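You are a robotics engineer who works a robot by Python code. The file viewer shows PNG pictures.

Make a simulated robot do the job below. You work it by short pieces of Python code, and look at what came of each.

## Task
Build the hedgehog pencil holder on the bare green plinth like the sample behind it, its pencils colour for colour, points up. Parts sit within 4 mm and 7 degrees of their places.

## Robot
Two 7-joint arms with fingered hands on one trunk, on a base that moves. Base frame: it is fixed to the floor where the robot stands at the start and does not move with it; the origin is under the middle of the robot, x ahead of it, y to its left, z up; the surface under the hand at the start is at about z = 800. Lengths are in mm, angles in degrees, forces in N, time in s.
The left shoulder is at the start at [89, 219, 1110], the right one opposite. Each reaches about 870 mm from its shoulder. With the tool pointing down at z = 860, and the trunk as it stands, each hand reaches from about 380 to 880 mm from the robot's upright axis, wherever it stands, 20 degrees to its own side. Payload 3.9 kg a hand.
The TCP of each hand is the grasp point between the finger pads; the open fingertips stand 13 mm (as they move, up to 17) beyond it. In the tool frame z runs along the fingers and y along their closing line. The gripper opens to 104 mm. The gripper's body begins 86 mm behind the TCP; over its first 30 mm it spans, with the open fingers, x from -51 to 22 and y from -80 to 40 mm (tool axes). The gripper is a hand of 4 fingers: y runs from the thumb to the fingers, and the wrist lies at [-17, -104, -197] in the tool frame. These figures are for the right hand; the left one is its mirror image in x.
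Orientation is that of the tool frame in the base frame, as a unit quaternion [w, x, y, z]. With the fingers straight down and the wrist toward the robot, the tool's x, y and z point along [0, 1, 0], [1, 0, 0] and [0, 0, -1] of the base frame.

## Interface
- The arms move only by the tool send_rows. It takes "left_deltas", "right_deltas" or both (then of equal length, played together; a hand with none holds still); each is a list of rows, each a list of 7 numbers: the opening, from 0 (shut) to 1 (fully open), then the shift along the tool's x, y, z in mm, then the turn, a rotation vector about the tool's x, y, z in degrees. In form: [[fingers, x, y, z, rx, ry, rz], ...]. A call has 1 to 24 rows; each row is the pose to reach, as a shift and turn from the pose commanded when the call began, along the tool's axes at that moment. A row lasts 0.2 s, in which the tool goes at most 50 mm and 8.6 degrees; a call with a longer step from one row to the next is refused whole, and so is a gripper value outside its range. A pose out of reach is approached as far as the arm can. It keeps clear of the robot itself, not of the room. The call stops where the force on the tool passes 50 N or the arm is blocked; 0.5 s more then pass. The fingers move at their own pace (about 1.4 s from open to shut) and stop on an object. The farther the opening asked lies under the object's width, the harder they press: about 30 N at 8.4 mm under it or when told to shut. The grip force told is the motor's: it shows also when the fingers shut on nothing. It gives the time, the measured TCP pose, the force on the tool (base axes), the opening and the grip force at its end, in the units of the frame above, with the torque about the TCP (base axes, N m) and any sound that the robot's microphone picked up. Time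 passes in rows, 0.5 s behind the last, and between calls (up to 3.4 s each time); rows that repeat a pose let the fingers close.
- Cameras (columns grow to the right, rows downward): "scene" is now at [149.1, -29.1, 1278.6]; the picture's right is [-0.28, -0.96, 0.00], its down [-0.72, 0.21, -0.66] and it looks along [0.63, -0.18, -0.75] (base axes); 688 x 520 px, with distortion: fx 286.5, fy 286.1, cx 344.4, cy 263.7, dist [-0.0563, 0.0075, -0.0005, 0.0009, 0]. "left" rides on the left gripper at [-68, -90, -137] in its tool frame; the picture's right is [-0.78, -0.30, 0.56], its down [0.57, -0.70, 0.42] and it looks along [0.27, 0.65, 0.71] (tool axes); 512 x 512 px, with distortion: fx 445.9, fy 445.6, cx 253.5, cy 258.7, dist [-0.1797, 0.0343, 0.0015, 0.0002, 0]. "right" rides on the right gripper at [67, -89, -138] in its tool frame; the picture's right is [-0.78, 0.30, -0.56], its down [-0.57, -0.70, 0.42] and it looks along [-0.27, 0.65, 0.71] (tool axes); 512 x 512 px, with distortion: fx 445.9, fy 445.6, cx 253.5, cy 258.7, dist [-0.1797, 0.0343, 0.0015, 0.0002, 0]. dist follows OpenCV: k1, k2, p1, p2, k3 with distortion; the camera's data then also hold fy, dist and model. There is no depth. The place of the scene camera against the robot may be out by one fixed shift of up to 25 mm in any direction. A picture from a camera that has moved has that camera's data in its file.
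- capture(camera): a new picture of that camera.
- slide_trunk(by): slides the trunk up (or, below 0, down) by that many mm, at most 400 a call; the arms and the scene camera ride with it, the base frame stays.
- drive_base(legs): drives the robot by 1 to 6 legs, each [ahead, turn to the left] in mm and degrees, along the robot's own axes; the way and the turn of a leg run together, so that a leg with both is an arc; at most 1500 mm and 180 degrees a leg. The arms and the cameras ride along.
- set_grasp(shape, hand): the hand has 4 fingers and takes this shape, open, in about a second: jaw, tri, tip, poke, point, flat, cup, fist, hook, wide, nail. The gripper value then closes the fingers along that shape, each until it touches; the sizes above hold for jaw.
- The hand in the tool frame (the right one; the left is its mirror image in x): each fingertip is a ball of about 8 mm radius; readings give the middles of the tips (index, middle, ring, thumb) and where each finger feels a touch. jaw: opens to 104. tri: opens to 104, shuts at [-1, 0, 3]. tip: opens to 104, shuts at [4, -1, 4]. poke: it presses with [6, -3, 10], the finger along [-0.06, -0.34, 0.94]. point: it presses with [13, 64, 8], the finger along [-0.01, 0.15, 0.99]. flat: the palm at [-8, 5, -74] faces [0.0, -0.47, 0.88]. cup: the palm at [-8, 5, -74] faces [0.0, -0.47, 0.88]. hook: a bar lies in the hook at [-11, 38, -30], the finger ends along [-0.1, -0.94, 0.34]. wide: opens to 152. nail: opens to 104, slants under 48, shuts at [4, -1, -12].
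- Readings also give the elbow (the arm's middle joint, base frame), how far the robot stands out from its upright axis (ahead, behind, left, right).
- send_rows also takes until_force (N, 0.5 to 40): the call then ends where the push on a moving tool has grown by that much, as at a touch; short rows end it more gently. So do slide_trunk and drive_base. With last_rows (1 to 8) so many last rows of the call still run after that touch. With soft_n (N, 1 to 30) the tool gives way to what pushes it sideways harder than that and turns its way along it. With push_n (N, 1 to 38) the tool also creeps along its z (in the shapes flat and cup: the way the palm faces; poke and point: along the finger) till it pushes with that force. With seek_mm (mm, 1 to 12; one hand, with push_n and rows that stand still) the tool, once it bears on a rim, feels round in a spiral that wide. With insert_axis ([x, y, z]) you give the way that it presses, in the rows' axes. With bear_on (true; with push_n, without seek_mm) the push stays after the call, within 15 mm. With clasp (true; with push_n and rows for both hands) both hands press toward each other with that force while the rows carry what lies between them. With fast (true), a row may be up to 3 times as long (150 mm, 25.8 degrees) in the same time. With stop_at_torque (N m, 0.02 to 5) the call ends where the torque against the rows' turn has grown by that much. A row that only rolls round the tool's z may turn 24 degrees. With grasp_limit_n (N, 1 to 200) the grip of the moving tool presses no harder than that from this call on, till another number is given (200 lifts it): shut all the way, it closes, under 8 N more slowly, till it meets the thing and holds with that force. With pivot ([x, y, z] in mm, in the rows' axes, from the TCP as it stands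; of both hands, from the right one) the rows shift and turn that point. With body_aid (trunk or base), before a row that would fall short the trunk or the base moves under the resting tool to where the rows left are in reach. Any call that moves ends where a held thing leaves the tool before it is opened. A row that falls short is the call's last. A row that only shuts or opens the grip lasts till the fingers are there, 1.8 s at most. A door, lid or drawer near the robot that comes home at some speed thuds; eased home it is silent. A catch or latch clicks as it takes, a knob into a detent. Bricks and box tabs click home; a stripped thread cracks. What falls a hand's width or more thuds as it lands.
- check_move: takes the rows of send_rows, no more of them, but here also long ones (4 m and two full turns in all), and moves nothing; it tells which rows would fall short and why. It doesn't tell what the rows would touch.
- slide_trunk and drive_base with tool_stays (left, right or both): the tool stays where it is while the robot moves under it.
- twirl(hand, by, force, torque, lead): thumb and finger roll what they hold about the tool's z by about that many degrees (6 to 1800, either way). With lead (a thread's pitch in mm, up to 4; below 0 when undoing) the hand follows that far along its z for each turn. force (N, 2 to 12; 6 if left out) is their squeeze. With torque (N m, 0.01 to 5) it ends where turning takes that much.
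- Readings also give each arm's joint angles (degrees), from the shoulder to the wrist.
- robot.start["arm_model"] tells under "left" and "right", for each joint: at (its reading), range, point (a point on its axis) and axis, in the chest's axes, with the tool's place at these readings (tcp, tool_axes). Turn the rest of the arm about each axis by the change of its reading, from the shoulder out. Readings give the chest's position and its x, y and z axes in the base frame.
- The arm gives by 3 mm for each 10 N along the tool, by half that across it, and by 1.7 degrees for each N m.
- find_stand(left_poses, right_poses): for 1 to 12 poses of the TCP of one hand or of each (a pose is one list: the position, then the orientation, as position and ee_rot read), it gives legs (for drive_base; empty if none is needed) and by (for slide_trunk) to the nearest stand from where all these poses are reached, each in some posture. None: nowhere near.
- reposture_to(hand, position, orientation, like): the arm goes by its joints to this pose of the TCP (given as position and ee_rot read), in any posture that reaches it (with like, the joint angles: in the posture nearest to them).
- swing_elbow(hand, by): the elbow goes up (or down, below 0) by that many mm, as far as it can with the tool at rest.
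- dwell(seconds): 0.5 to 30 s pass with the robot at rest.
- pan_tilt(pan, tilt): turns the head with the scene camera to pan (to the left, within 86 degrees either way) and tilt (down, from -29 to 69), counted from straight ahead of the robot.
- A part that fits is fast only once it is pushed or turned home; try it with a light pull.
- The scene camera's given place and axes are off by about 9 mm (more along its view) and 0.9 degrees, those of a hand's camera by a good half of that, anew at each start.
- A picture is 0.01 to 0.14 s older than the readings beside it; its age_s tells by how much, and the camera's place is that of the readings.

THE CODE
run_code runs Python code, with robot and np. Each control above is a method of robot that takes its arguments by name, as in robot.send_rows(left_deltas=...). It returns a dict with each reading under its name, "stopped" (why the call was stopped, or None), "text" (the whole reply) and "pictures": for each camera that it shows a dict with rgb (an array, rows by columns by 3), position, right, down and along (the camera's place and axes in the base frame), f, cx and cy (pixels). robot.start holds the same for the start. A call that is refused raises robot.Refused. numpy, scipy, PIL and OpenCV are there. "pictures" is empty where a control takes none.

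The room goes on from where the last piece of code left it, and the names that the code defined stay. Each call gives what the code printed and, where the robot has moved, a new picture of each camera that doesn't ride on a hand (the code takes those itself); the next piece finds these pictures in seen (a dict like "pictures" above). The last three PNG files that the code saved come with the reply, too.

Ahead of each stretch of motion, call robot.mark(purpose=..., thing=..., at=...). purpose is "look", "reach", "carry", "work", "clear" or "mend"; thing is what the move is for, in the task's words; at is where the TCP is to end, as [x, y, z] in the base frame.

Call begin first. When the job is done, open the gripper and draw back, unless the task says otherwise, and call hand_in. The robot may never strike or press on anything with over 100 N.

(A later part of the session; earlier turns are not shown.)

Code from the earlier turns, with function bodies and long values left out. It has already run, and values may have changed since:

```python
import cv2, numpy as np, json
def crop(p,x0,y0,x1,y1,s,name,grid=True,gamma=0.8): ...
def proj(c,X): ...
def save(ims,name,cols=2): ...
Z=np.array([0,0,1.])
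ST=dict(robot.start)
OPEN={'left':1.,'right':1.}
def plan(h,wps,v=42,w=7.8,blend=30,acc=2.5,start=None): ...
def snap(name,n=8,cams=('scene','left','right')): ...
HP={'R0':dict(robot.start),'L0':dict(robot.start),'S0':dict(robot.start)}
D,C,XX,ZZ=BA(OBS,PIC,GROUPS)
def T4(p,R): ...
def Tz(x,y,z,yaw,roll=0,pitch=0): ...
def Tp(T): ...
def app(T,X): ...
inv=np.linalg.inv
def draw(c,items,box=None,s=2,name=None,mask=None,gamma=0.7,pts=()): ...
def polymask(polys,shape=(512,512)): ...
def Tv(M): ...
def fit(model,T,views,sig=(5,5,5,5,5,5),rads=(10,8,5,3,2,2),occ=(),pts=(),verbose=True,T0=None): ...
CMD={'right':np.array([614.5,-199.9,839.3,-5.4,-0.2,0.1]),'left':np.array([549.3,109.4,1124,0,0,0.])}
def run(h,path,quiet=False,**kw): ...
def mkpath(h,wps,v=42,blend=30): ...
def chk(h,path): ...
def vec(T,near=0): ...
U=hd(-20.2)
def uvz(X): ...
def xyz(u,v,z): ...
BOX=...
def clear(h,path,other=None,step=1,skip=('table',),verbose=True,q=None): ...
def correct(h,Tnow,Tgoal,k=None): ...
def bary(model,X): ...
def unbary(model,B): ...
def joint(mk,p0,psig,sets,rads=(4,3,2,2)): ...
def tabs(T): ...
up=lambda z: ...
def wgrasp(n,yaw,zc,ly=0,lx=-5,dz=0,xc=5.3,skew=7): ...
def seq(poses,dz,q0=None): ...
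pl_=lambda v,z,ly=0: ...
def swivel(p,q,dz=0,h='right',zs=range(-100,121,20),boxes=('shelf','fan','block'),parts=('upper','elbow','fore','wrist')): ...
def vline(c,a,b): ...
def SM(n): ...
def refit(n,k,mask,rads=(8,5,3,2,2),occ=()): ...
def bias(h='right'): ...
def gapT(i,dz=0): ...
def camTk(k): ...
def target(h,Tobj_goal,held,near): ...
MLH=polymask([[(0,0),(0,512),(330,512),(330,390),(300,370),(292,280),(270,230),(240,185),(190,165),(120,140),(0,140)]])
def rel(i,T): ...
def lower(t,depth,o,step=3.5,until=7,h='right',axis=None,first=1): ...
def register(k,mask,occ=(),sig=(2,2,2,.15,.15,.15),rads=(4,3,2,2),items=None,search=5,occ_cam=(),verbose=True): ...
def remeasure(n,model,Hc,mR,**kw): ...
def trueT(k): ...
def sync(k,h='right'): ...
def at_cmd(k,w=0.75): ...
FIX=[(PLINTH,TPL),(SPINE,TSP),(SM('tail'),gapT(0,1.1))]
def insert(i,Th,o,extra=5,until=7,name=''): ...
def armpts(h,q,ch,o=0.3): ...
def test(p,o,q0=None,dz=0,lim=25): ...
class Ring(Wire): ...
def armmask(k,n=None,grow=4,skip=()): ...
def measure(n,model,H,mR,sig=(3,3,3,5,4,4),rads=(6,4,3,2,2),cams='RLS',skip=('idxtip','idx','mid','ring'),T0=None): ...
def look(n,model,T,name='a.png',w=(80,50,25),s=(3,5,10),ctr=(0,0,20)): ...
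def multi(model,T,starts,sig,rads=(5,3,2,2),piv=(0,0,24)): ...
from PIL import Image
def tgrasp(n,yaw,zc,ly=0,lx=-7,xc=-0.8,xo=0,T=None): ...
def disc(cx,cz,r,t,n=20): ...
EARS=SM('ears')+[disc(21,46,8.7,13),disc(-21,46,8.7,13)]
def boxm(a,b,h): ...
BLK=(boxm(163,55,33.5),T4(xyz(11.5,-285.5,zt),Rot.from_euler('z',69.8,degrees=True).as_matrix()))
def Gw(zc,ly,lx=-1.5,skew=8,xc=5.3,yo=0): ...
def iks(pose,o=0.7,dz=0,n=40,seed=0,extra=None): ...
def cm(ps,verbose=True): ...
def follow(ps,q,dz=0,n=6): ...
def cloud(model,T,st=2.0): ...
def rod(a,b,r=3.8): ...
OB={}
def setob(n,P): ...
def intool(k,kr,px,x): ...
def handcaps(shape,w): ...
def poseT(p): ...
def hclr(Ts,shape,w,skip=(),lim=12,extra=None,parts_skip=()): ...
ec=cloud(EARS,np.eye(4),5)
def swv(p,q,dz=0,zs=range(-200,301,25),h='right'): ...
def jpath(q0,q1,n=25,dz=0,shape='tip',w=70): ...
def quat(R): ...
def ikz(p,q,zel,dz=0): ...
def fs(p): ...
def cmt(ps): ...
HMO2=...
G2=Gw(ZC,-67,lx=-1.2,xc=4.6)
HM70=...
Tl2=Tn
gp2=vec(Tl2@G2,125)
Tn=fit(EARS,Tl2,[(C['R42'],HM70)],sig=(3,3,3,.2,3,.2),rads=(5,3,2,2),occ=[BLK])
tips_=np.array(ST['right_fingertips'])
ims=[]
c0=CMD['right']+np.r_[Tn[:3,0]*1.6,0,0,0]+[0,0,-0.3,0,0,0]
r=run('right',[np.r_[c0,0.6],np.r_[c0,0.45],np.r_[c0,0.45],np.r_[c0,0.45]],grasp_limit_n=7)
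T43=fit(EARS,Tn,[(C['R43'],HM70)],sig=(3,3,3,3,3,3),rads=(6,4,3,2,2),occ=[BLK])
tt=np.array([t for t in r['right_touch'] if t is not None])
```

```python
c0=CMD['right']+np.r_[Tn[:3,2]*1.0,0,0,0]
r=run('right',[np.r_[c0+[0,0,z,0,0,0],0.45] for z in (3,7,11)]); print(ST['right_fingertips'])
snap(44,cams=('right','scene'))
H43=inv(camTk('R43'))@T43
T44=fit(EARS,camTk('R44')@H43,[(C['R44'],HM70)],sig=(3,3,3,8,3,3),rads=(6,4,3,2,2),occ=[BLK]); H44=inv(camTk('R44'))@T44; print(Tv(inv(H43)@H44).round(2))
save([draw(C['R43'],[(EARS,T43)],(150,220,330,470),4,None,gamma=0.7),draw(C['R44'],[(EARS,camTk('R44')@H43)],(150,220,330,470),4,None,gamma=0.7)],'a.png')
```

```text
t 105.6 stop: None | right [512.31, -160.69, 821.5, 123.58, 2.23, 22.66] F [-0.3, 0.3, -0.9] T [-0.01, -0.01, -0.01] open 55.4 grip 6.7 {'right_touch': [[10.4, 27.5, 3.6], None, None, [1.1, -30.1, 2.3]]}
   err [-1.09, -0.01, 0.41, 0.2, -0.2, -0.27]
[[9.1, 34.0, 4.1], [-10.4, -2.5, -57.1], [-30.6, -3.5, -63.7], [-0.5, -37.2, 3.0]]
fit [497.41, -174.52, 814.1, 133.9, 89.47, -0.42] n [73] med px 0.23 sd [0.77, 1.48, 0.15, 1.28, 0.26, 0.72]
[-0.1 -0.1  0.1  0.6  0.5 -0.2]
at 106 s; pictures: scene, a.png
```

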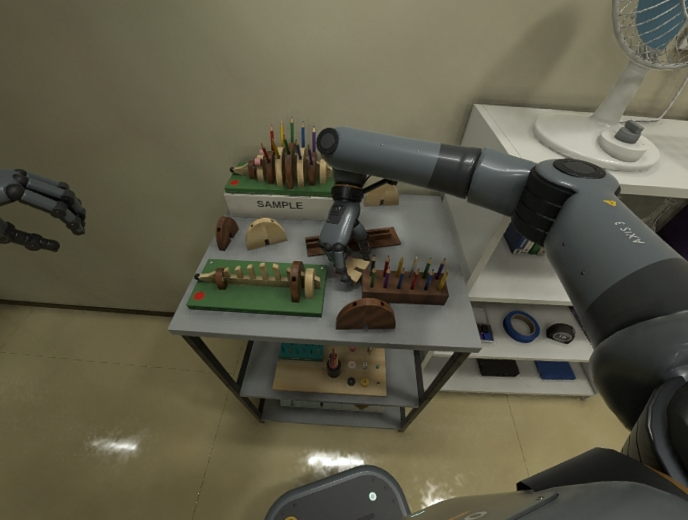

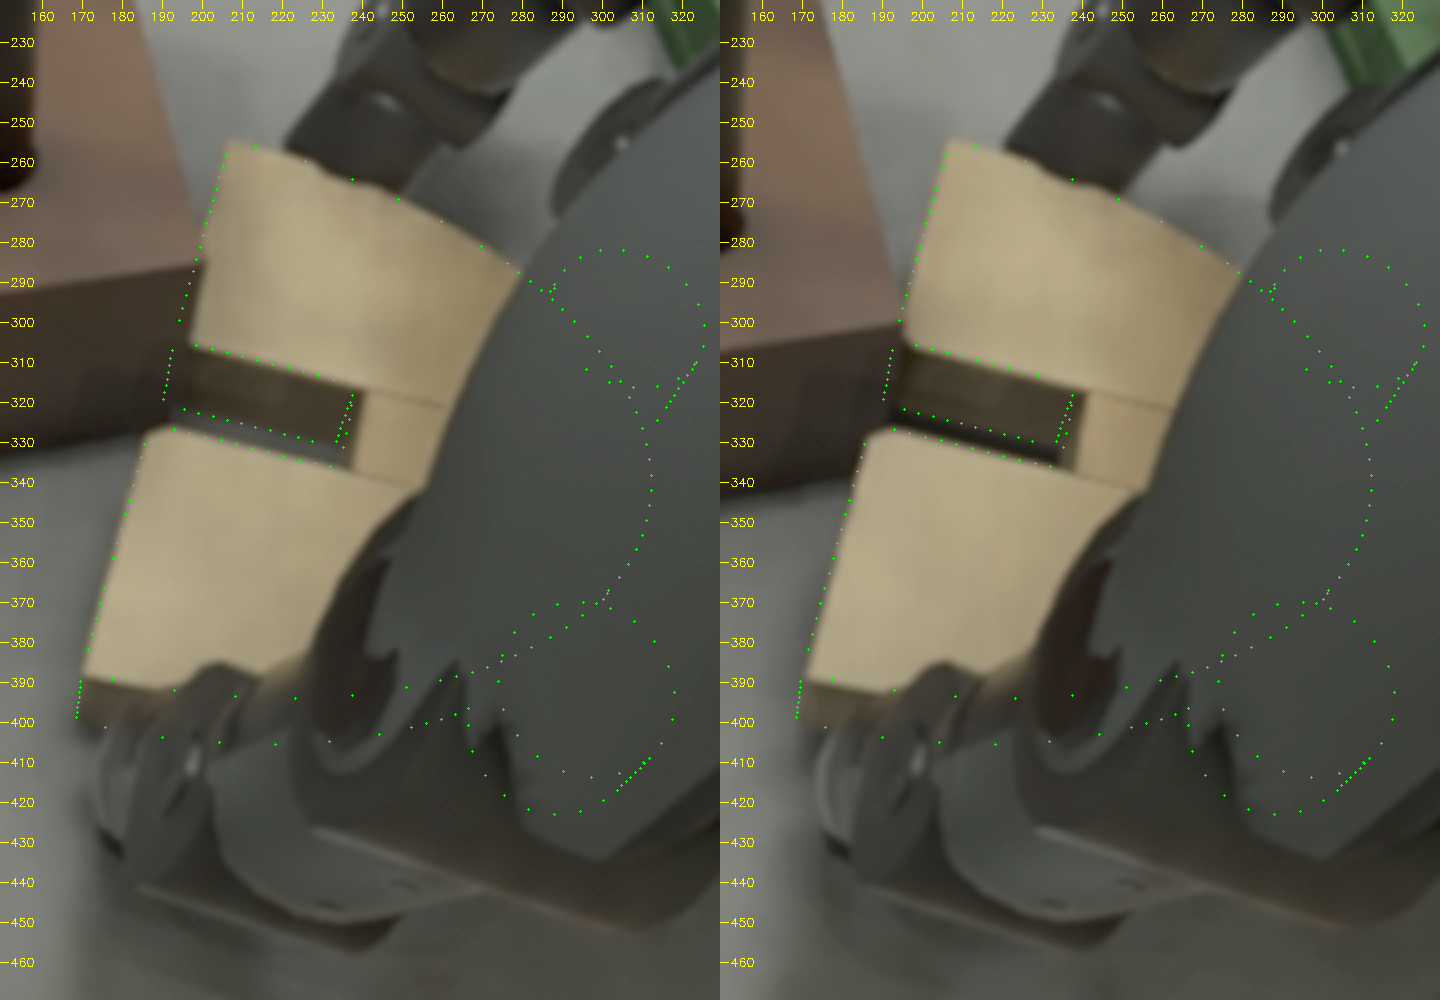

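```python
HELD=inv(trueT('R44'))@T44
Ts=Tz(*xyz(-46,62,815),70); s_=vec(Ts@inv(HELD),60); print(s_)
c0=CMD['right']
def eul(T,near): return vec(T,near)
mid1=vec(Tz(*xyz(20,-125,915),112)@Tz(0,0,0,0,75)@up(-16)@inv(HELD),110); mid2=vec(Tz(*xyz(-40,20,905),78)@Tz(0,0,0,0,15)@up(-16)@inv(HELD),70); print(mid1,mid2)
p=mkpath('right',[np.r_[c0+np.r_[Tn[:3,2]*4,0,0,0]+[0,0,75,0,0,0],.45,30],np.r_[mid1,.45],np.r_[mid2,.45],np.r_[s_+[0,0,45,0,0,0],.45],np.r_[s_+[0,0,12,0,0,0],.45,18]],blend=[25,50,40,20],v=36)
BOX['tab2']=((-104,-423,760),(356,142,799.8))
def hclr2(Ts,shape,w,**kw):
    o=hclr(Ts,shape,w,**{**kw,'skip':tuple(kw.get('skip',()))+('table',)}); P,R,N=handcaps(shape,w); lim=kw.get('lim',12)
    for T in (Ts if isinstance(Ts,list) else [Ts]):
        Q=uvz(app(T,P)); d=np.linalg.norm(np.maximum(0,np.maximum(np.array(BOX['tab2'][0])-Q,Q-np.array(BOX['tab2'][1]))),axis=1)-R
        for nm in set(N[d<lim]): o['table:'+str(nm)]=min(o.get('table:'+str(nm),99),round(float(d[N==nm].min()),1))
    return o
print(len(p),hclr2([poseT(x) for x in p],'tip',57,lim=25,extra=app(HELD,ec[::6]))); _=clear('right',p); chk('right',p)
print(hclr2([Ts@inv(HELD)],'tip',70,lim=25))
```

```text
[503.4 107.9 835.4  46.8 -22.6 -64.7]
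[510.  -91.9 923.1 102.2   0.    8.3] [495.7  65.2 911.1  62.7 -13.3 -50.5]
20 {'plinth:held': 12.0, 'block:held': 1.8, 'block:idxtip': 21.7, 'pencils:held': 20.1, 'brownR:held': 16.1, 'spine:held': 21.1, 'face:held': 20.5, 'plinth:idxtip': 19.8, 'plinth:thumbtip': 16.8, 'plinth:thumb': 20.7, 'plinth:idx': 24.3}
right ik err 0.0 q [ 32.2  17.7 -74.3 107.  -39.5 -69.2  11.7] elbow [ 241.8 -268.2  857.9] {'shelf': (32, 'elbow', 0), 'fan': (63, 'upper', 4), 'shog': (52, 'flange', 0), 'spen': (61, 'flange', 0), 'block': (30, 'idxtip', 0), 'tab2': (24, 'thumbtip', 0)}
20 rows: every row is in reach
{'plinth:idxtip': 8.5, 'plinth:thumbtip': 3.8, 'plinth:thumb': 8.3, 'plinth:idx': 13.2, 'table:idxtip': 23.6, 'table:thumbtip': 18.9, 'table:thumb': 22.4}
at 106 s; pictures: scene
```

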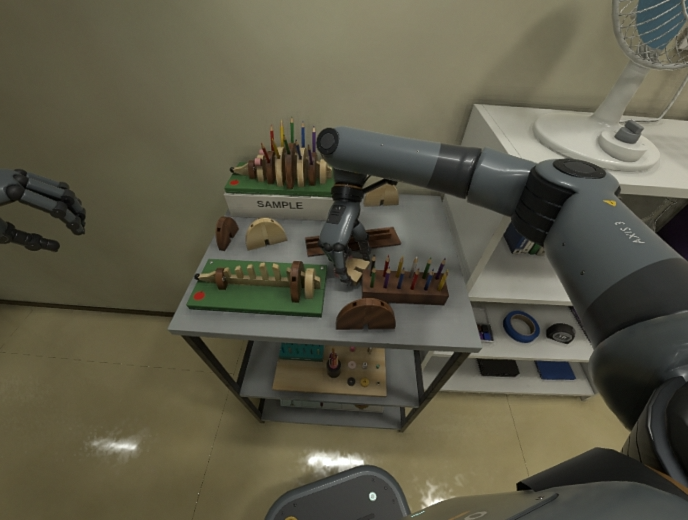

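```python
robot.mark(purpose='mend',thing='ears slice',at=s_[:3].tolist())
r=run('right',p); print(ST['right_joint angles'],ST['right_elbow'])
snap(45)
save([draw(C['R45'],[(EARS,camTk('R45')@H44)]+FIX,None,2,None,gamma=0.6),draw(C['L45'],[(EARS,camTk('R45')@H44)]+FIX,(312,180,512,380),5,None,gamma=0.55)],'a.png')
```

```text
t 110.2 stop: None | right [499.8, 107.64, 848.13, 46.76, -23.37, -64.51] F [0.4, 0.6, -1.4] T [0.0, -0.01, -0.01] open 55.7 grip 6.7 {'right_touch': [[9.4, 27.6, 4.2], None, None, [1.2, -30.7, 2.5]]}
   err [-3.64, -0.29, 0.74, -0.05, -0.81, 0.21]
[59.3, 26.2, -93.9, 111.1, -24.8, -80.5, 34.7] [334.8, -281.1, 966.0]
at 110 s; pictures: scene
```

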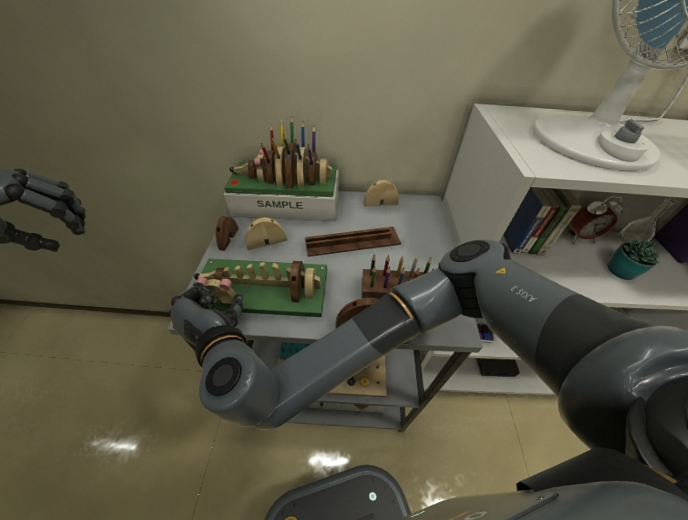

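```python
T45=measure(45,EARS,H44,HM70,sig=(3,3,3,8,3,3)); H45=inv(camTk('R45'))@T45; print(Tv(inv(H44)@H45).round(2)); print(uvz(T45[:3,3]),Tp(T45))
save([draw(C['R45'],[(EARS,T45)]+FIX,None,2,None,gamma=0.6),draw(C['L45'],[(EARS,T45)]+FIX,(312,180,512,380),5,None,gamma=0.55)],'d.png')
```

```text
reg R45 [2.36, 0.34, -3.58, -0.01, -0.05, 0.17] n 314 med 0.32
reg L45 [0.53, -0.41, -0.6, 0.08, 0.05, 0.05] n 1007 med 0.16
reg S45 [0.14, -0.55, -0.78, 0.02, -0.01, -0.03] n 1237 med 0.10
fit [503.99, 105.2, 828.81, 71.4, 2.46, -2.49] n [78, 176, 135] med px 0.20 sd [0.16, 0.26, 0.11, 0.43, 0.29, 0.45]
[ 0.8 -0.7 -0.8  2.3 -2.   0.8]
[-51.7  59.3 828.8] [503.99, 105.2, 828.81, 71.4, 2.46, -2.49]
at 110 s; pictures: none, as the robot has not moved
```

```python
import os
print(os.getcwd(),[(f,os.path.getsize(f)) for f in os.listdir('.') if f.endswith('.png')][:30])
im=Image.open('d.png'); print(im.size); im.resize((im.size[0]*3//4,im.size[1]*3//4)).save('a.png')
```

```text
/workdir/runs/start0 [('s0.png', 709558), ('a.png', 1181234), ('c.png', 963577), ('tmp.png', 131244), ('d.png', 1182304), ('l0.png', 279909), ('r0.png', 286066), ('b.png', 479300)]
(2048, 1024)
at 110 s; pictures: a.png
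```

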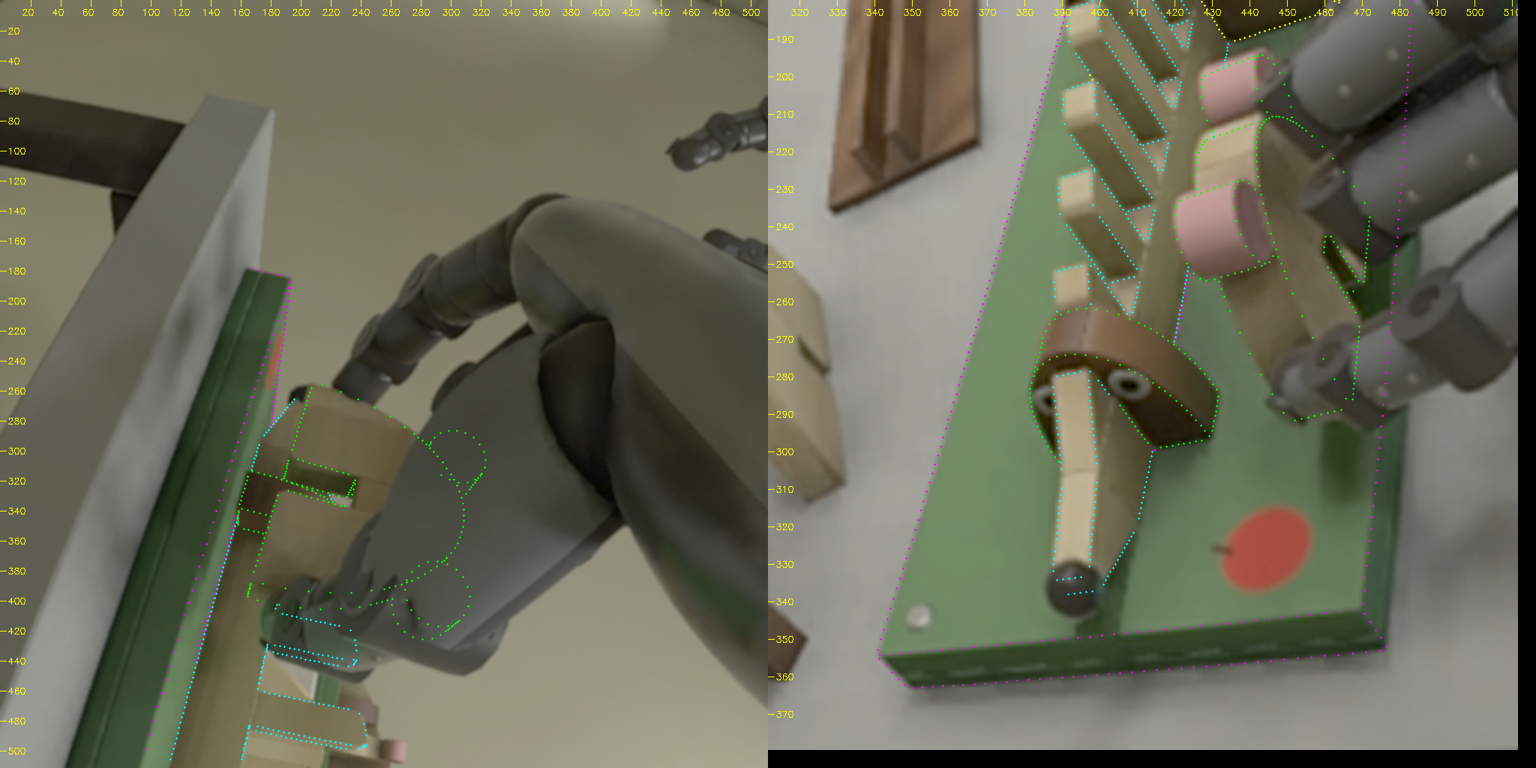

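```python
Ts=Tz(*xyz(-47,69,815),70)
t=correct('right',T45,up(4)@Ts); print(t,CMD['right'])
robot.mark(purpose='mend',thing='ears slice',at=(t[:3]-[0,0,4]).tolist())
rows=[np.r_[CMD['right']+(t-CMD['right'])*s,.45] for s in (0.35,0.75,1)]+[np.r_[t-[0,0,z,0,0,0],.45] for z in (2,4,5.5,7)]
r=run('right',rows,until_force=2.0)
T46,H46=remeasure(46,EARS,H45,HM70,sig=(3,3,3,8,3,3)); print(uvz(T46[:3,3]))
look(46,EARS,T46,w=(100,60,25),s=(2,4,10))
```

```text
[510.8 116.4 837.4  48.4 -19.3 -68. ] [503.4 107.9 847.4  46.8 -22.6 -64.7]
t 112.3 stop: stopped in row 7 (right hand): the force on the tool changed by as much as was asked; the commanded pose now lies on the row's line, as far along as the tool got | right [509.73, 116.87, 834.35, 48.57, -19.46, -67.44] F [0.2, -0.8, 1.5] T [0.06, -0.03, -0.05] open 55.7 grip 6.8 {'right_touch': [[10.2, 28.0, 3.6], None, None, [2.1, -30.8, 2.8]], 'stopped in row 7 (right hand)': "the force on the tool changed by as much as was asked; the commanded pose now lies on the row's line, as far along as the tool got"}
   err [0.0, 0.0, 0.0, 0.0, 0.0, 0.0]
reg R46 [1.48, 1.93, -2.25, -0.05, 0.01, 0.08] n 171 med 0.58
reg L46 [0.55, -0.4, -0.51, 0.09, 0.04, 0.02] n 979 med 0.17
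reg S46 [0.17, -0.58, -0.89, 0.02, -0.02, -0.03] n 1254 med 0.09
fit [512.53, 111.24, 815.47, 69.34, -0.5, 0.5] n [78, 168, 137] med px 0.24 sd [0.18, 0.32, 0.1, 0.47, 0.23, 0.44]
[-45.8  67.9 815.5]
at 112 s; pictures: scene, a.png
```

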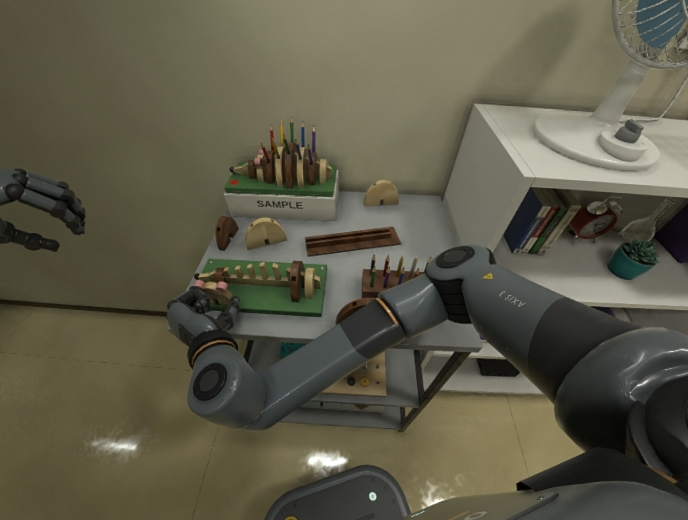

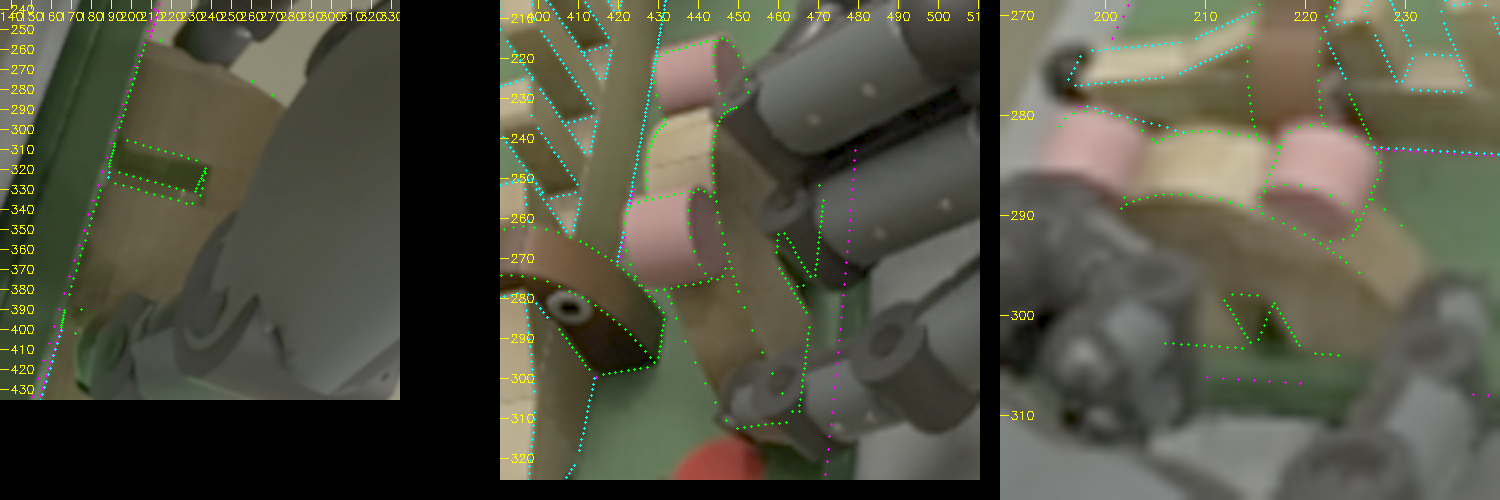

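```python
TE=Tz(*T46[:2,3],815,Tp(T46)[3]); setob('ears',cloud(EARS,TE,1.5))
HELD=inv(trueT('R45'))@T45; now=vec(TE@inv(HELD),50); print(now,CMD['right'])
G3=Gw(21,9,lx=-1.2,xc=4.6); g3=vec(TE@G3,60); print(g3)
def W(l,dz,du=0): return vec(Tz(*(U*du+Z*dz),0)@TE@Gw(16,l,lx=-1.2,xc=4.6),60)
wp=[np.r_[CMD['right'],0.70],np.r_[W(-62,14,-4),0.72],np.r_[W(-40,32,-3),0.72],np.r_[W(-10,36,0),0.72],np.r_[g3+[0,0,26,0,0,0],0.70]]
OPEN['right']=0.70; p=plan('right',wp[1:],start=CMD['right'],blend=25); OPEN['right']=0.45
fine=[poseT(a+(b-a)*s) for a,b in zip(np.vstack([CMD['right'],p[:-1,:6]]),p[:,:6]) for s in (0.33,0.66,1)]
print(len(p),hclr2(fine,'tip',72,lim=15)); print(hclr2([poseT(g3+[0,0,z,0,0,0]) for z in (0,5,10,15,20)],'tip',70,lim=15)); _=clear('right',p); chk('right',np.vstack([p,np.r_[g3,.7]]))
```

```text
[504.3 114.1 835.9  47.5 -20.2 -67.6] [509.7 116.9 834.3  48.6 -19.5 -67.4]
[516.9 108.8 838.2  61.2   0.1   9.1]
12 {'plinth:idxtip': 8.1, 'plinth:thumbtip': 6.2, 'plinth:thumb': 10.0, 'plinth:idx': 12.4, 'ears:idxtip': 6.3, 'ears:thumbtip': 1.9, 'ears:thumb': 7.1, 'ears:mid': 9.7, 'ears:idx': 11.7}
{'plinth:idxtip': 13.5, 'plinth:thumbtip': 11.9, 'spine:ring': 6.8, 'face:ring': 9.5, 'face:mid': 14.0, 'ears:idxtip': 5.9, 'ears:thumbtip': 5.8, 'ears:thumb': 6.6, 'ears:mid': 4.4, 'ears:idx': 10.4}
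right ik err 0.0 q [ 59.3  32.4 -56.2 105.2  67.1 -64.5  18. ] elbow [ 340.7 -308.7  991.6] {'shelf': (66, 'upper', 11), 'block': (40, 'upper', 6), 'tab2': (24, 'thumbtip', 0)}
13 rows: every row is in reach
at 112 s; pictures: scene
```

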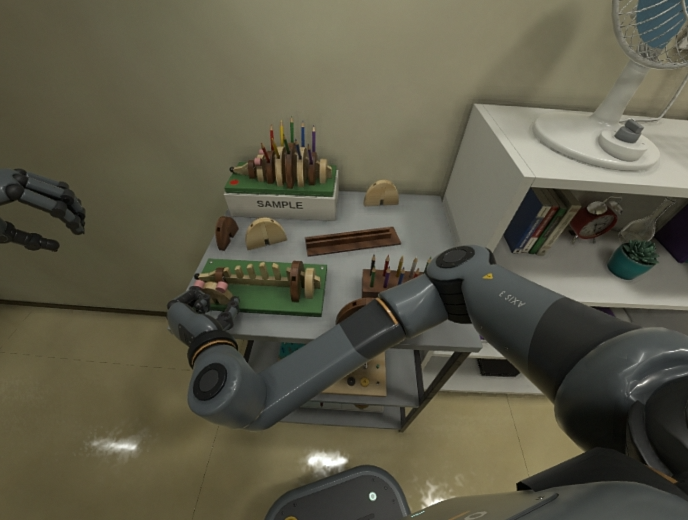

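```python
p[:,6]=0.80; p[-2:,6]=0.76
p=np.vstack([np.r_[CMD['right'],0.80],p])
robot.mark(purpose='mend',thing='ears slice',at=g3[:3].tolist())
r=run('right',p); print(ST['right_joint angles'],ST['right_elbow'],ST['right_fingertips'])
snap(47)
for k,m in (('R47',HM70),('L47',armmask('L47',skip=('idxtip',),grow=2)|MLH),('S47',armmask('S47',grow=3))): register(k,m,occ=[(EARS,TE)],search=4 if k[0]!='S' else 0)
measure.views=[(C['R47'],HM70),(C['L47'],armmask('L47',grow=1)|MLH),(C['S47'],armmask('S47',grow=2))]
T47=fit(EARS,TE,measure.views,sig=(2,2,.3,.2,.2,3),rads=(5,3,2,2),occ=FIX); print(Tp(TE)); print(vec(trueT('R47'),60),CMD['right'])
look(47,EARS,T47,w=(120,60,30),s=(2,4,8))
```

```text
t 116.4 stop: None | right [515.35, 108.03, 865.51, 61.1, -0.0, 8.81] F [-0.6, 0.5, -0.1] T [-0.03, -0.01, 0.02] open 81.6 grip 0.1 {}
   err [-1.58, -0.8, 1.27, -0.14, -0.08, -0.27]
[56.6, 30.7, -53.4, 106.0, 64.5, -67.5, 17.4] [335.2, -306.2, 977.5] [[11.1, 45.0, 3.4], [-10.7, -4.0, -46.1], [-30.0, -7.4, -53.9], [-0.5, -49.8, 2.1]]
reg R47 [1.21, 2.77, 1.06, 0.01, 0.04, 0.03] n 165 med 0.46
reg L47 [0.23, -0.73, -1.15, 0.07, 0.05, 0.0] n 687 med 0.16
reg S47 [0.11, -0.52, -0.49, 0.02, -0.01, 0.01] n 1093 med 0.10
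fit [512.95, 110.64, 815.51, 69.11, -0.04, 0.04] n [153, 190, 201] med px 0.32 sd [0.22, 0.1, 0.2, 0.13, 0.18, 0.2]
[512.53, 111.24, 815.0, 69.34, 0.0, 0.0]
[517.3 106.  863.9  61.1  -0.    8.8] [516.9 108.8 864.2  61.2   0.1   9.1]
at 116 s; pictures: scene, a.png
```

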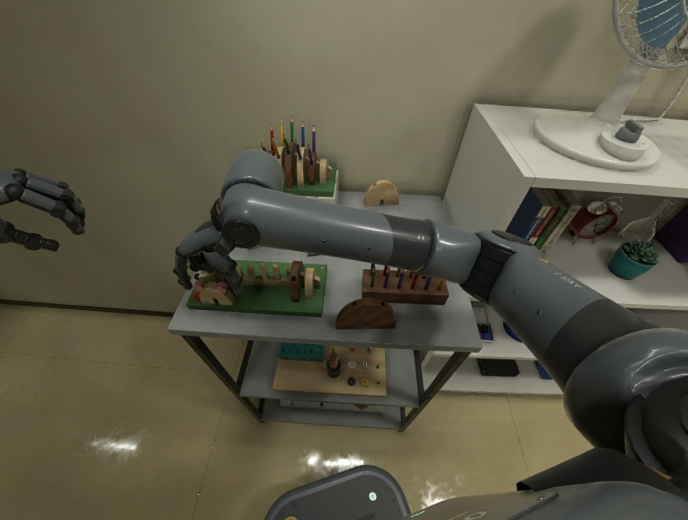

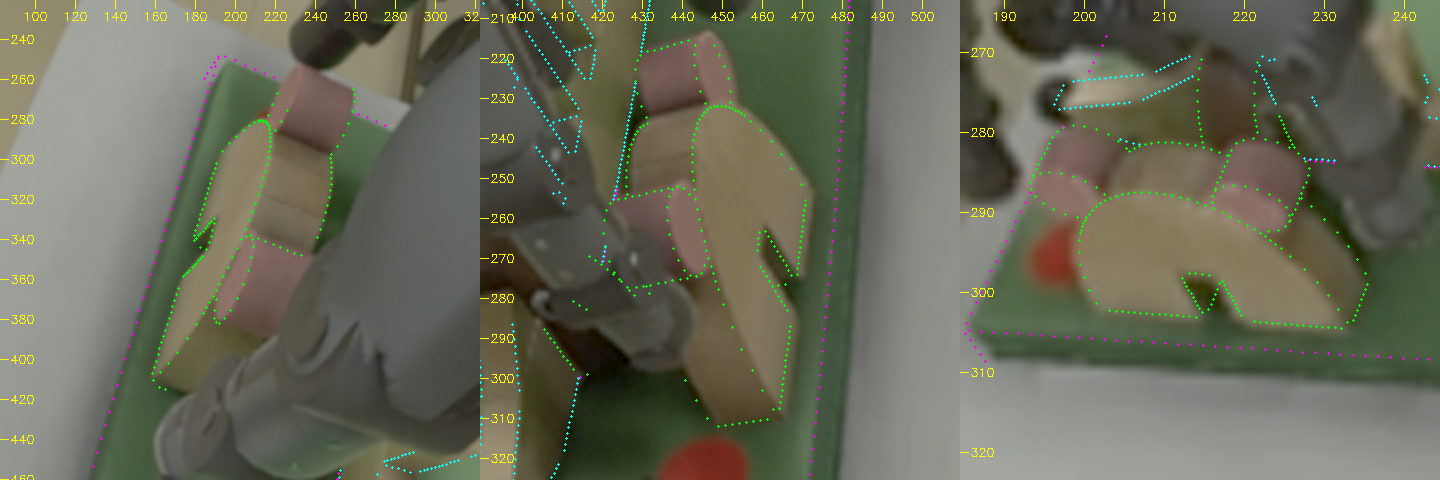

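```python
at_cmd('R47',w=0.5); TR47=fit(EARS,T47,[(C['R47'],HM70|HMO2)],sig=(3,3,3,.3,.3,1),rads=(6,4,3,2,2))
Hrel=inv(TR47)@trueT('R47'); print('tool rel slice',Hrel[:3,3], 'by 3-cam', (inv(T47)@T4(np.array([517.3,106,863.9]),np.eye(3)))[:3,3])
tool_true=T47@Hrel; print(vec(tool_true,60))
G3=Gw(20,9,lx=-1.2,xc=4.6); G3[0,3]+=1.5
off=CMD['right']-vec(tool_true,60); off[3:]*=0.5; print(off)
g3=vec(T47@up(-0.5)@G3,60)+off; print(g3)
robot.mark(purpose='mend',thing='ears slice',at=g3[:3].tolist())
r=run('right',mkpath('right',[np.r_[g3,0.68,14]]),until_force=3)
snap(48,cams=('right','left'))
T48=fit(EARS,TR47,[(C['R48'],HM70)],sig=(3,3,3,.3,.3,1),rads=(8,6,4,3,2,2)); print(app(inv(T48)@trueT('R48'),np.array(ST['right_fingertips'])).round(1))
save([draw(C['R48'],[(EARS,T48)],(150,200,330,460),3,None,gamma=0.6),draw(C['L48'],[(EARS,T47)],(380,180,500,340),5,None,gamma=0.55)],'a.png')
```

```text
fit [512.88, 114.38, 814.99, 69.05, 0.08, 0.01] n [156] med px 0.21 sd [0.56, 0.22, 0.96, 0.17, 0.24, 0.2]
tool rel slice [-4.4 -5.1 49.9] by 3-cam [-2.8 -5.7 48.4]
[516.1 104.8 865.4  61.2   0.    8.7]
[ 0.8  4.1 -1.2  0.   0.   0.2]
[518.7 113.7 836.1  61.    0.1   9.2]
t 118.0 stop: None | right [517.11, 113.06, 837.14, 60.97, 0.05, 8.68] F [0.2, 0.4, 0.2] T [0.01, 0.0, 0.01] open 72.0 grip 0.0 {}
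   err [-1.55, -0.65, 1.06, -0.07, -0.09, -0.55]
fit [511.86, 113.81, 815.9, 68.73, 0.17, 0.01] n [101] med px 0.17 sd [0.9, 0.38, 1.55, 0.2, 0.26, 0.23]
[[ 44.1   0.4  18.6]
 [ -3.6 -22.6  66. ]
 [-11.2 -41.4  70.1]
 [-42.4   1.   18.1]]
at 118 s; pictures: scene, a.png
```

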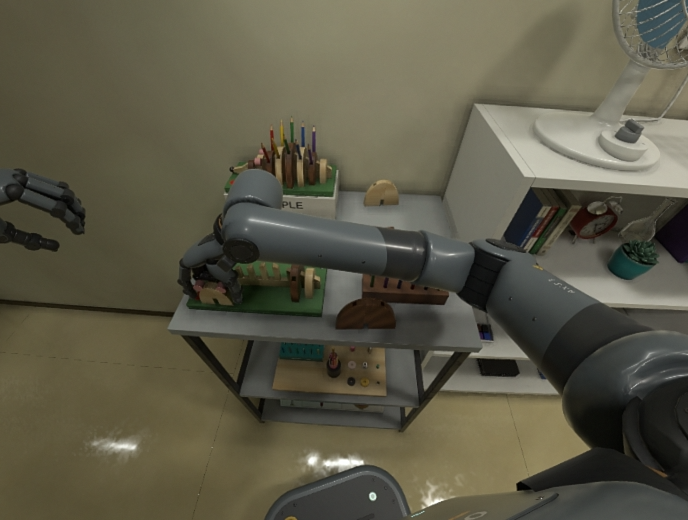

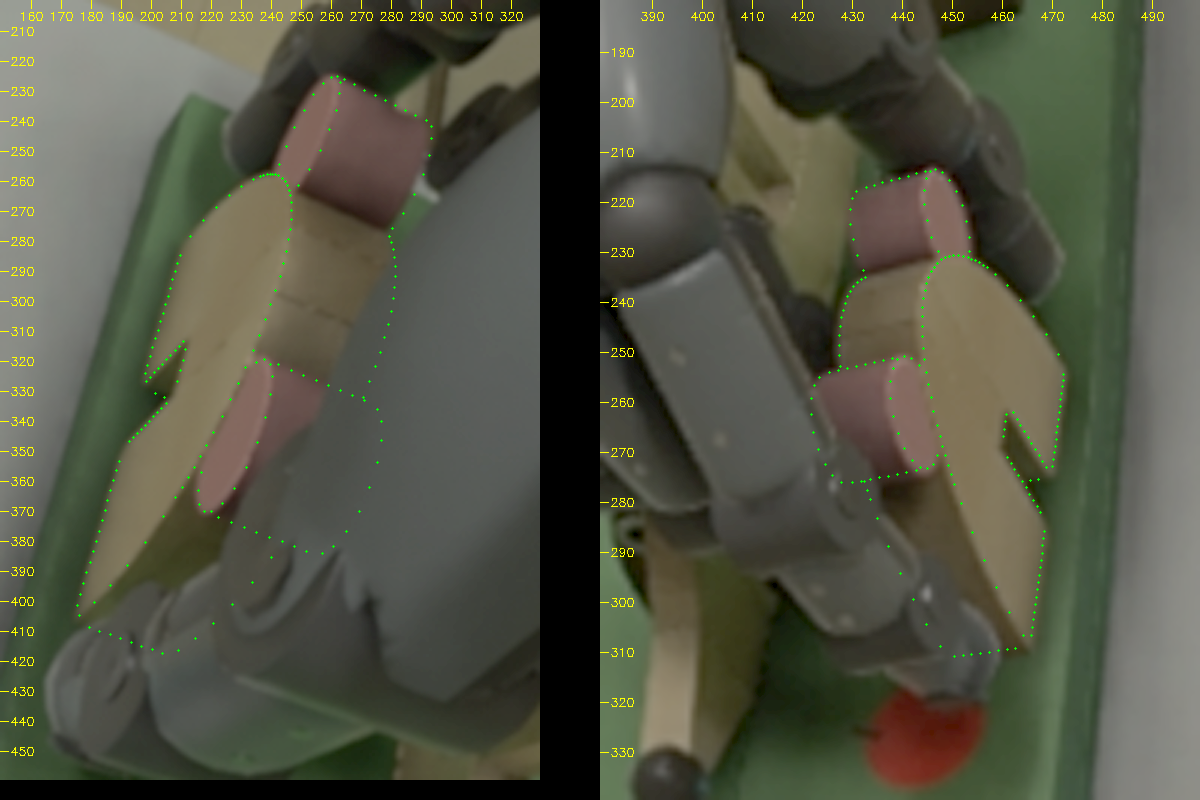

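```python
c0=CMD['right']+np.r_[T48[:3,:3]@np.array([-1.2,-0.5,0.8]),0,0,0]
r=run('right',[np.r_[c0,0.6],np.r_[c0,0.45],np.r_[c0,0.45]],grasp_limit_n=10); print(ST['right_fingertips'])
snap(49,cams=('right','left'))
T49=fit(EARS,T48,[(C['R49'],HM70)],sig=(3,3,2,3,3,3),rads=(6,4,3,2,2)); H49=inv(camTk('R49'))@T49; HELD=inv(trueT('R49'))@T49
print(app(inv(HELD),np.array([t for t in r['right_touch'] if t is not None])).round(1))
t=target('right',gapT(6,54),HELD,-28); print(t)
c0=CMD['right']
p=mkpath('right',[np.r_[c0+[0,0,60,0,0,0],.45,28],np.r_[(c0+t)/2+[0,0,48,0,0,0],.45],np.r_[t+[0,0,10,0,0,0],.45],np.r_[t,.45,15]],blend=[25,40,10],v=36)
print(len(p),hclr2([poseT(x) for x in p],'tip',57,lim=20,extra=app(HELD,ec[::6]),skip=('ears',))); _=clear('right',p); chk('right',p)
for z in (20,15,12,9): print(z,hclr2([gapT(6,z)@inv(HELD)],'tip',62,lim=10,skip=('ears',)))
```

```text
t 119.7 stop: None | right [517.2, 112.06, 837.35, 61.07, 0.03, 8.69] F [-0.6, 0.2, 0.0] T [0.01, 0.03, 0.03] open 51.8 grip 10.0 {'right_mean force': [-0.3, -0.01, 0.33], 'right_touch': [[8.9, 26.9, 5.0], None, None, [-1.0, -31.3, 4.0]]}
   err [-1.51, -0.35, 0.47, 0.03, -0.11, -0.54]
[[9.5, 31.7, 4.1], [-11.3, -3.3, -53.3], [-29.6, -6.6, -60.6], [-1.4, -36.1, 3.4]]
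fit [512.32, 112.06, 815.95, 70.51, 0.28, -0.3] n [92] med px 0.16 sd [0.93, 0.37, 1.57, 0.25, 0.5, 0.26]
[[ 29.8   0.5  17.6]
 [-29.2   0.2  17.5]]
[549.2  70.8 890.4 -29.4   0.3   8.4]
16 {'plinth:held': 13.7, 'spine:ring': 19.2, 'face:held': 20.0, 'spine:held': 8.3}
right ik err 0.0 q [ 96.3  33.2 -91.5 109.   60.3 -87.3 132. ] elbow [ 374.1 -256.1 1158.1] {'shelf': (48, 'upper', 7), 'block': (53, 'upper', 0), 'tab2': (38, 'thumbtip', 0)}
16 rows: every row is in reach
20 {'spine:ring': 9.3}
15 {'spine:ring': 4.4, 'spine:mid': 6.6}
12 {'spine:ring': 1.4, 'spine:mid': 3.7}
9 {'spine:ring': -1.5, 'spine:mid': 0.8}
at 120 s; pictures: scene
```

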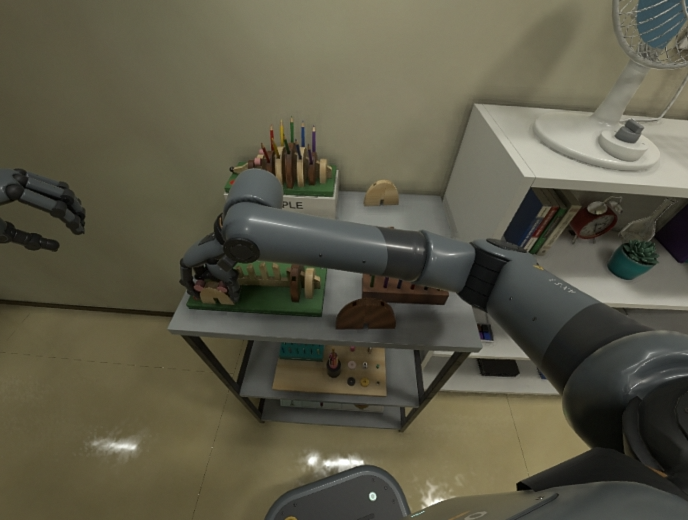

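```python
OB.pop('ears')
robot.mark(purpose='carry',thing='ears slice',at=t[:3].tolist())
r=run('right',p); print(ST['right_joint angles'],ST['right_elbow'])
T50,H50=remeasure(50,EARS,H49,HM70,sig=(3,3,3,5,3,3)); rel(6,T50); print(Tv(inv(H49)@H50).round(2)); look(50,EARS,T50,w=(120,60,30),s=(2,4,8))
```

```text
t 123.3 stop: None | right [548.15, 68.03, 891.43, -29.41, -0.17, 8.36] F [-0.2, 0.9, 0.1] T [0.0, -0.02, -0.01] open 52.1 grip 9.4 {'right_touch': [[9.6, 27.2, 5.0], None, None, [0.1, -31.0, 3.8]]}
   err [-1.01, -2.82, 1.03, 0.02, -0.46, -0.0]
[59.2, 17.2, -59.4, 103.6, 23.3, -112.0, 105.8] [345.4, -234.0, 964.9]
reg R50 [1.66, 1.14, -2.31, -0.01, 0.07, -0.03] n 640 med 0.29
reg L50 [0.4, -0.41, -1.4, 0.08, 0.02, -0.02] n 756 med 0.22
reg S50 [-0.1, -0.15, 0.02, 0.01, -0.0, 0.0] n 75 med 0.03
fit [546.2, 72.25, 871.43, -20.74, -0.04, -0.34] n [92, 187] med px 0.25 sd [0.28, 0.12, 0.26, 0.22, 0.32, 0.26]
  gap 6 du,dv,dz,yaw,roll(about u),pitch(about v) [-1.52, -4.18, 56.45, -0.79, -0.05, -0.34]
[ 0.3  0.4 -0.6  0.1  0.1 -0.7]
at 123 s; pictures: scene, a.png
```

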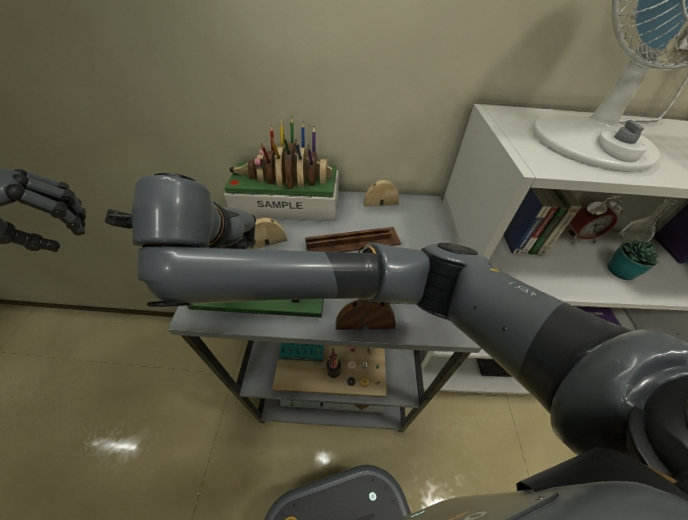

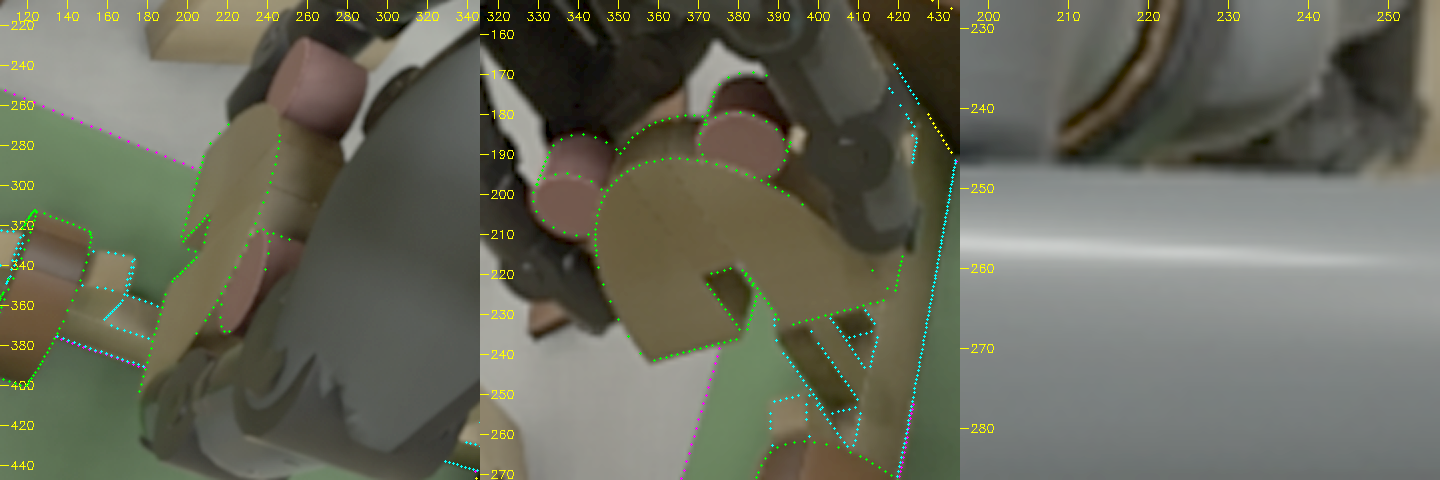

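```python
t=correct('right',T50,gapT(6,48)); 
robot.mark(purpose='carry',thing='ears slice',at=t[:3].tolist())
r=run('right',[np.r_[CMD['right']+(t-CMD['right'])*s,.45] for s in (0.6,1)]); print(ST['right_joint angles'],ST['right_elbow'])
def meas2(n,model,H,mR,**kw):
    snap(n); T=measure(n,model,H,mR,**kw); return T,inv(camTk('R%s'%n))@T
T51,H51=meas2(51,EARS,H50,HM70,sig=(1.5,1.5,1.5,2,1,1),cams='RL'); rel(6,T51); print(Tv(inv(H50)@H51).round(2))
def look2(model,T,w=(70,45),s=(5,8),ctr=(0,0,12),name='a.png'):
    ims=[]
    for (c,m),ww,ss in zip(measure.views,w,s):
        u=proj(c,app(T,ctr))[0].astype(int); u=np.clip(u,ww,511-ww); ims.append(draw(c,[(model,T)]+FIX,(u[0]-ww,u[1]-ww,u[0]+ww,u[1]+ww),ss,None,m,gamma=0.55))
    save(ims,name,len(ims))
look2(EARS,T51)
```

```text
t 124.0 stop: None | right [550.66, 72.32, 882.71, -28.68, 0.42, 8.13] F [0.9, -0.2, -0.8] T [-0.04, 0.0, -0.04] open 52.1 grip 10.5 {'right_touch': [[9.5, 27.4, 4.6], None, None, [0.0, -30.5, 3.8]]}
   err [-1.48, -1.92, 0.78, 0.02, -0.22, -0.24]
[58.9, 16.9, -59.9, 102.3, 23.3, -110.3, 105.2] [344.0, -233.3, 964.9]
reg R51 [2.0, 1.21, -1.74, 0.05, 0.05, -0.03] n 637 med 0.34
reg L51 [0.32, -0.5, -1.34, 0.08, 0.02, -0.02] n 710 med 0.22
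fit [548.67, 76.11, 862.55, -19.85, -0.21, 0.29] n [92, 185] med px 0.28 sd [0.28, 0.12, 0.27, 0.21, 0.32, 0.25]
  gap 6 du,dv,dz,yaw,roll(about u),pitch(about v) [-0.52, 0.3, 47.56, 0.1, -0.21, 0.29]
[-0.1  0.   0.1 -0.1  0.1  0. ]
at 124 s; pictures: scene, a.png
```

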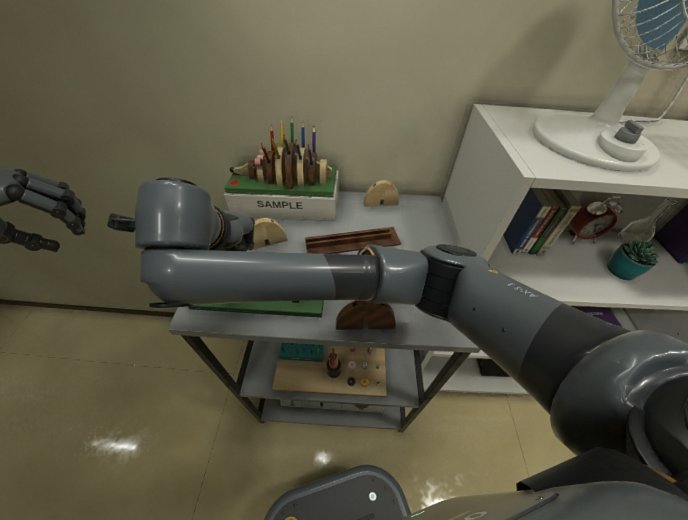

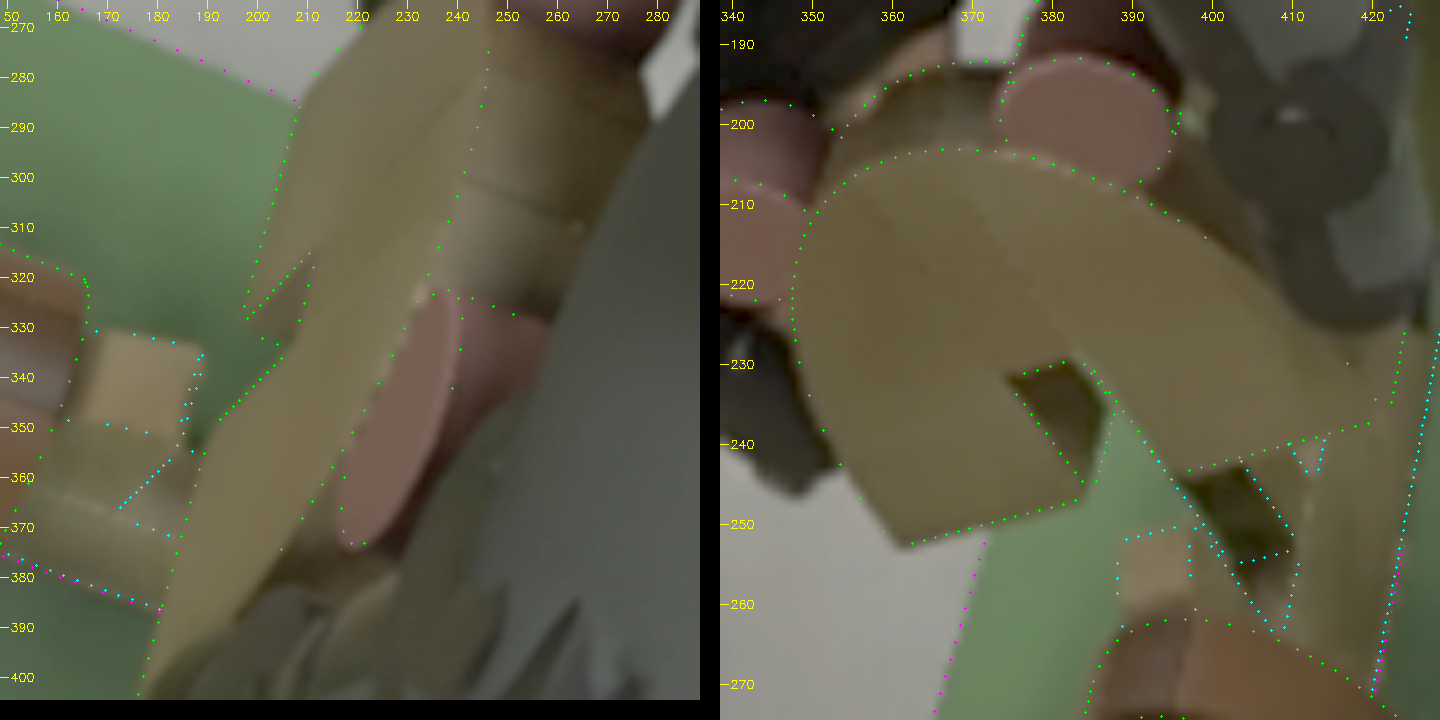

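```python
t=correct('right',T51,gapT(6,46.5))
robot.mark(purpose='work',thing='ears slice',at=(t[:3]-[0,0,34]).tolist())
r=lower(t,34.0,0.45,step=4.5,until=3,first=0)
T52,H52=meas2(52,EARS,H51,HM70,sig=(1.5,1.5,1.5,3,2,2),cams='RL'); rel(6,T52); print(Tv(inv(H51)@H52).round(2)); look2(EARS,T52)
```

```text
t 126.2 stop: None | right [551.87, 72.36, 848.28, -28.61, -0.01, 8.74] F [-1.1, 1.0, 0.2] T [0.01, -0.01, -0.02] open 52.1 grip 10.1 {'right_touch': [[8.8, 26.5, 4.5], None, None, [-0.1, -30.7, 4.5]]}
   err [-0.54, -1.39, 1.39, 0.15, -0.39, 0.12]
reg R52 [2.58, 2.8, -2.13, 0.15, 0.06, -0.07] n 539 med 0.39
reg L52 [0.86, -0.41, -1.1, 0.1, 0.03, -0.01] n 571 med 0.22
fit [548.78, 75.5, 827.45, -19.71, -0.75, 0.03] n [71, 152] med px 0.28 sd [0.43, 0.17, 0.34, 0.2, 0.48, 0.28]
  gap 6 du,dv,dz,yaw,roll(about u),pitch(about v) [-0.21, -0.25, 12.47, 0.24, -0.75, 0.03]
[ 0.1 -0.2 -0.6 -1.1  0.3  0.1]
at 126 s; pictures: scene, a.png
```

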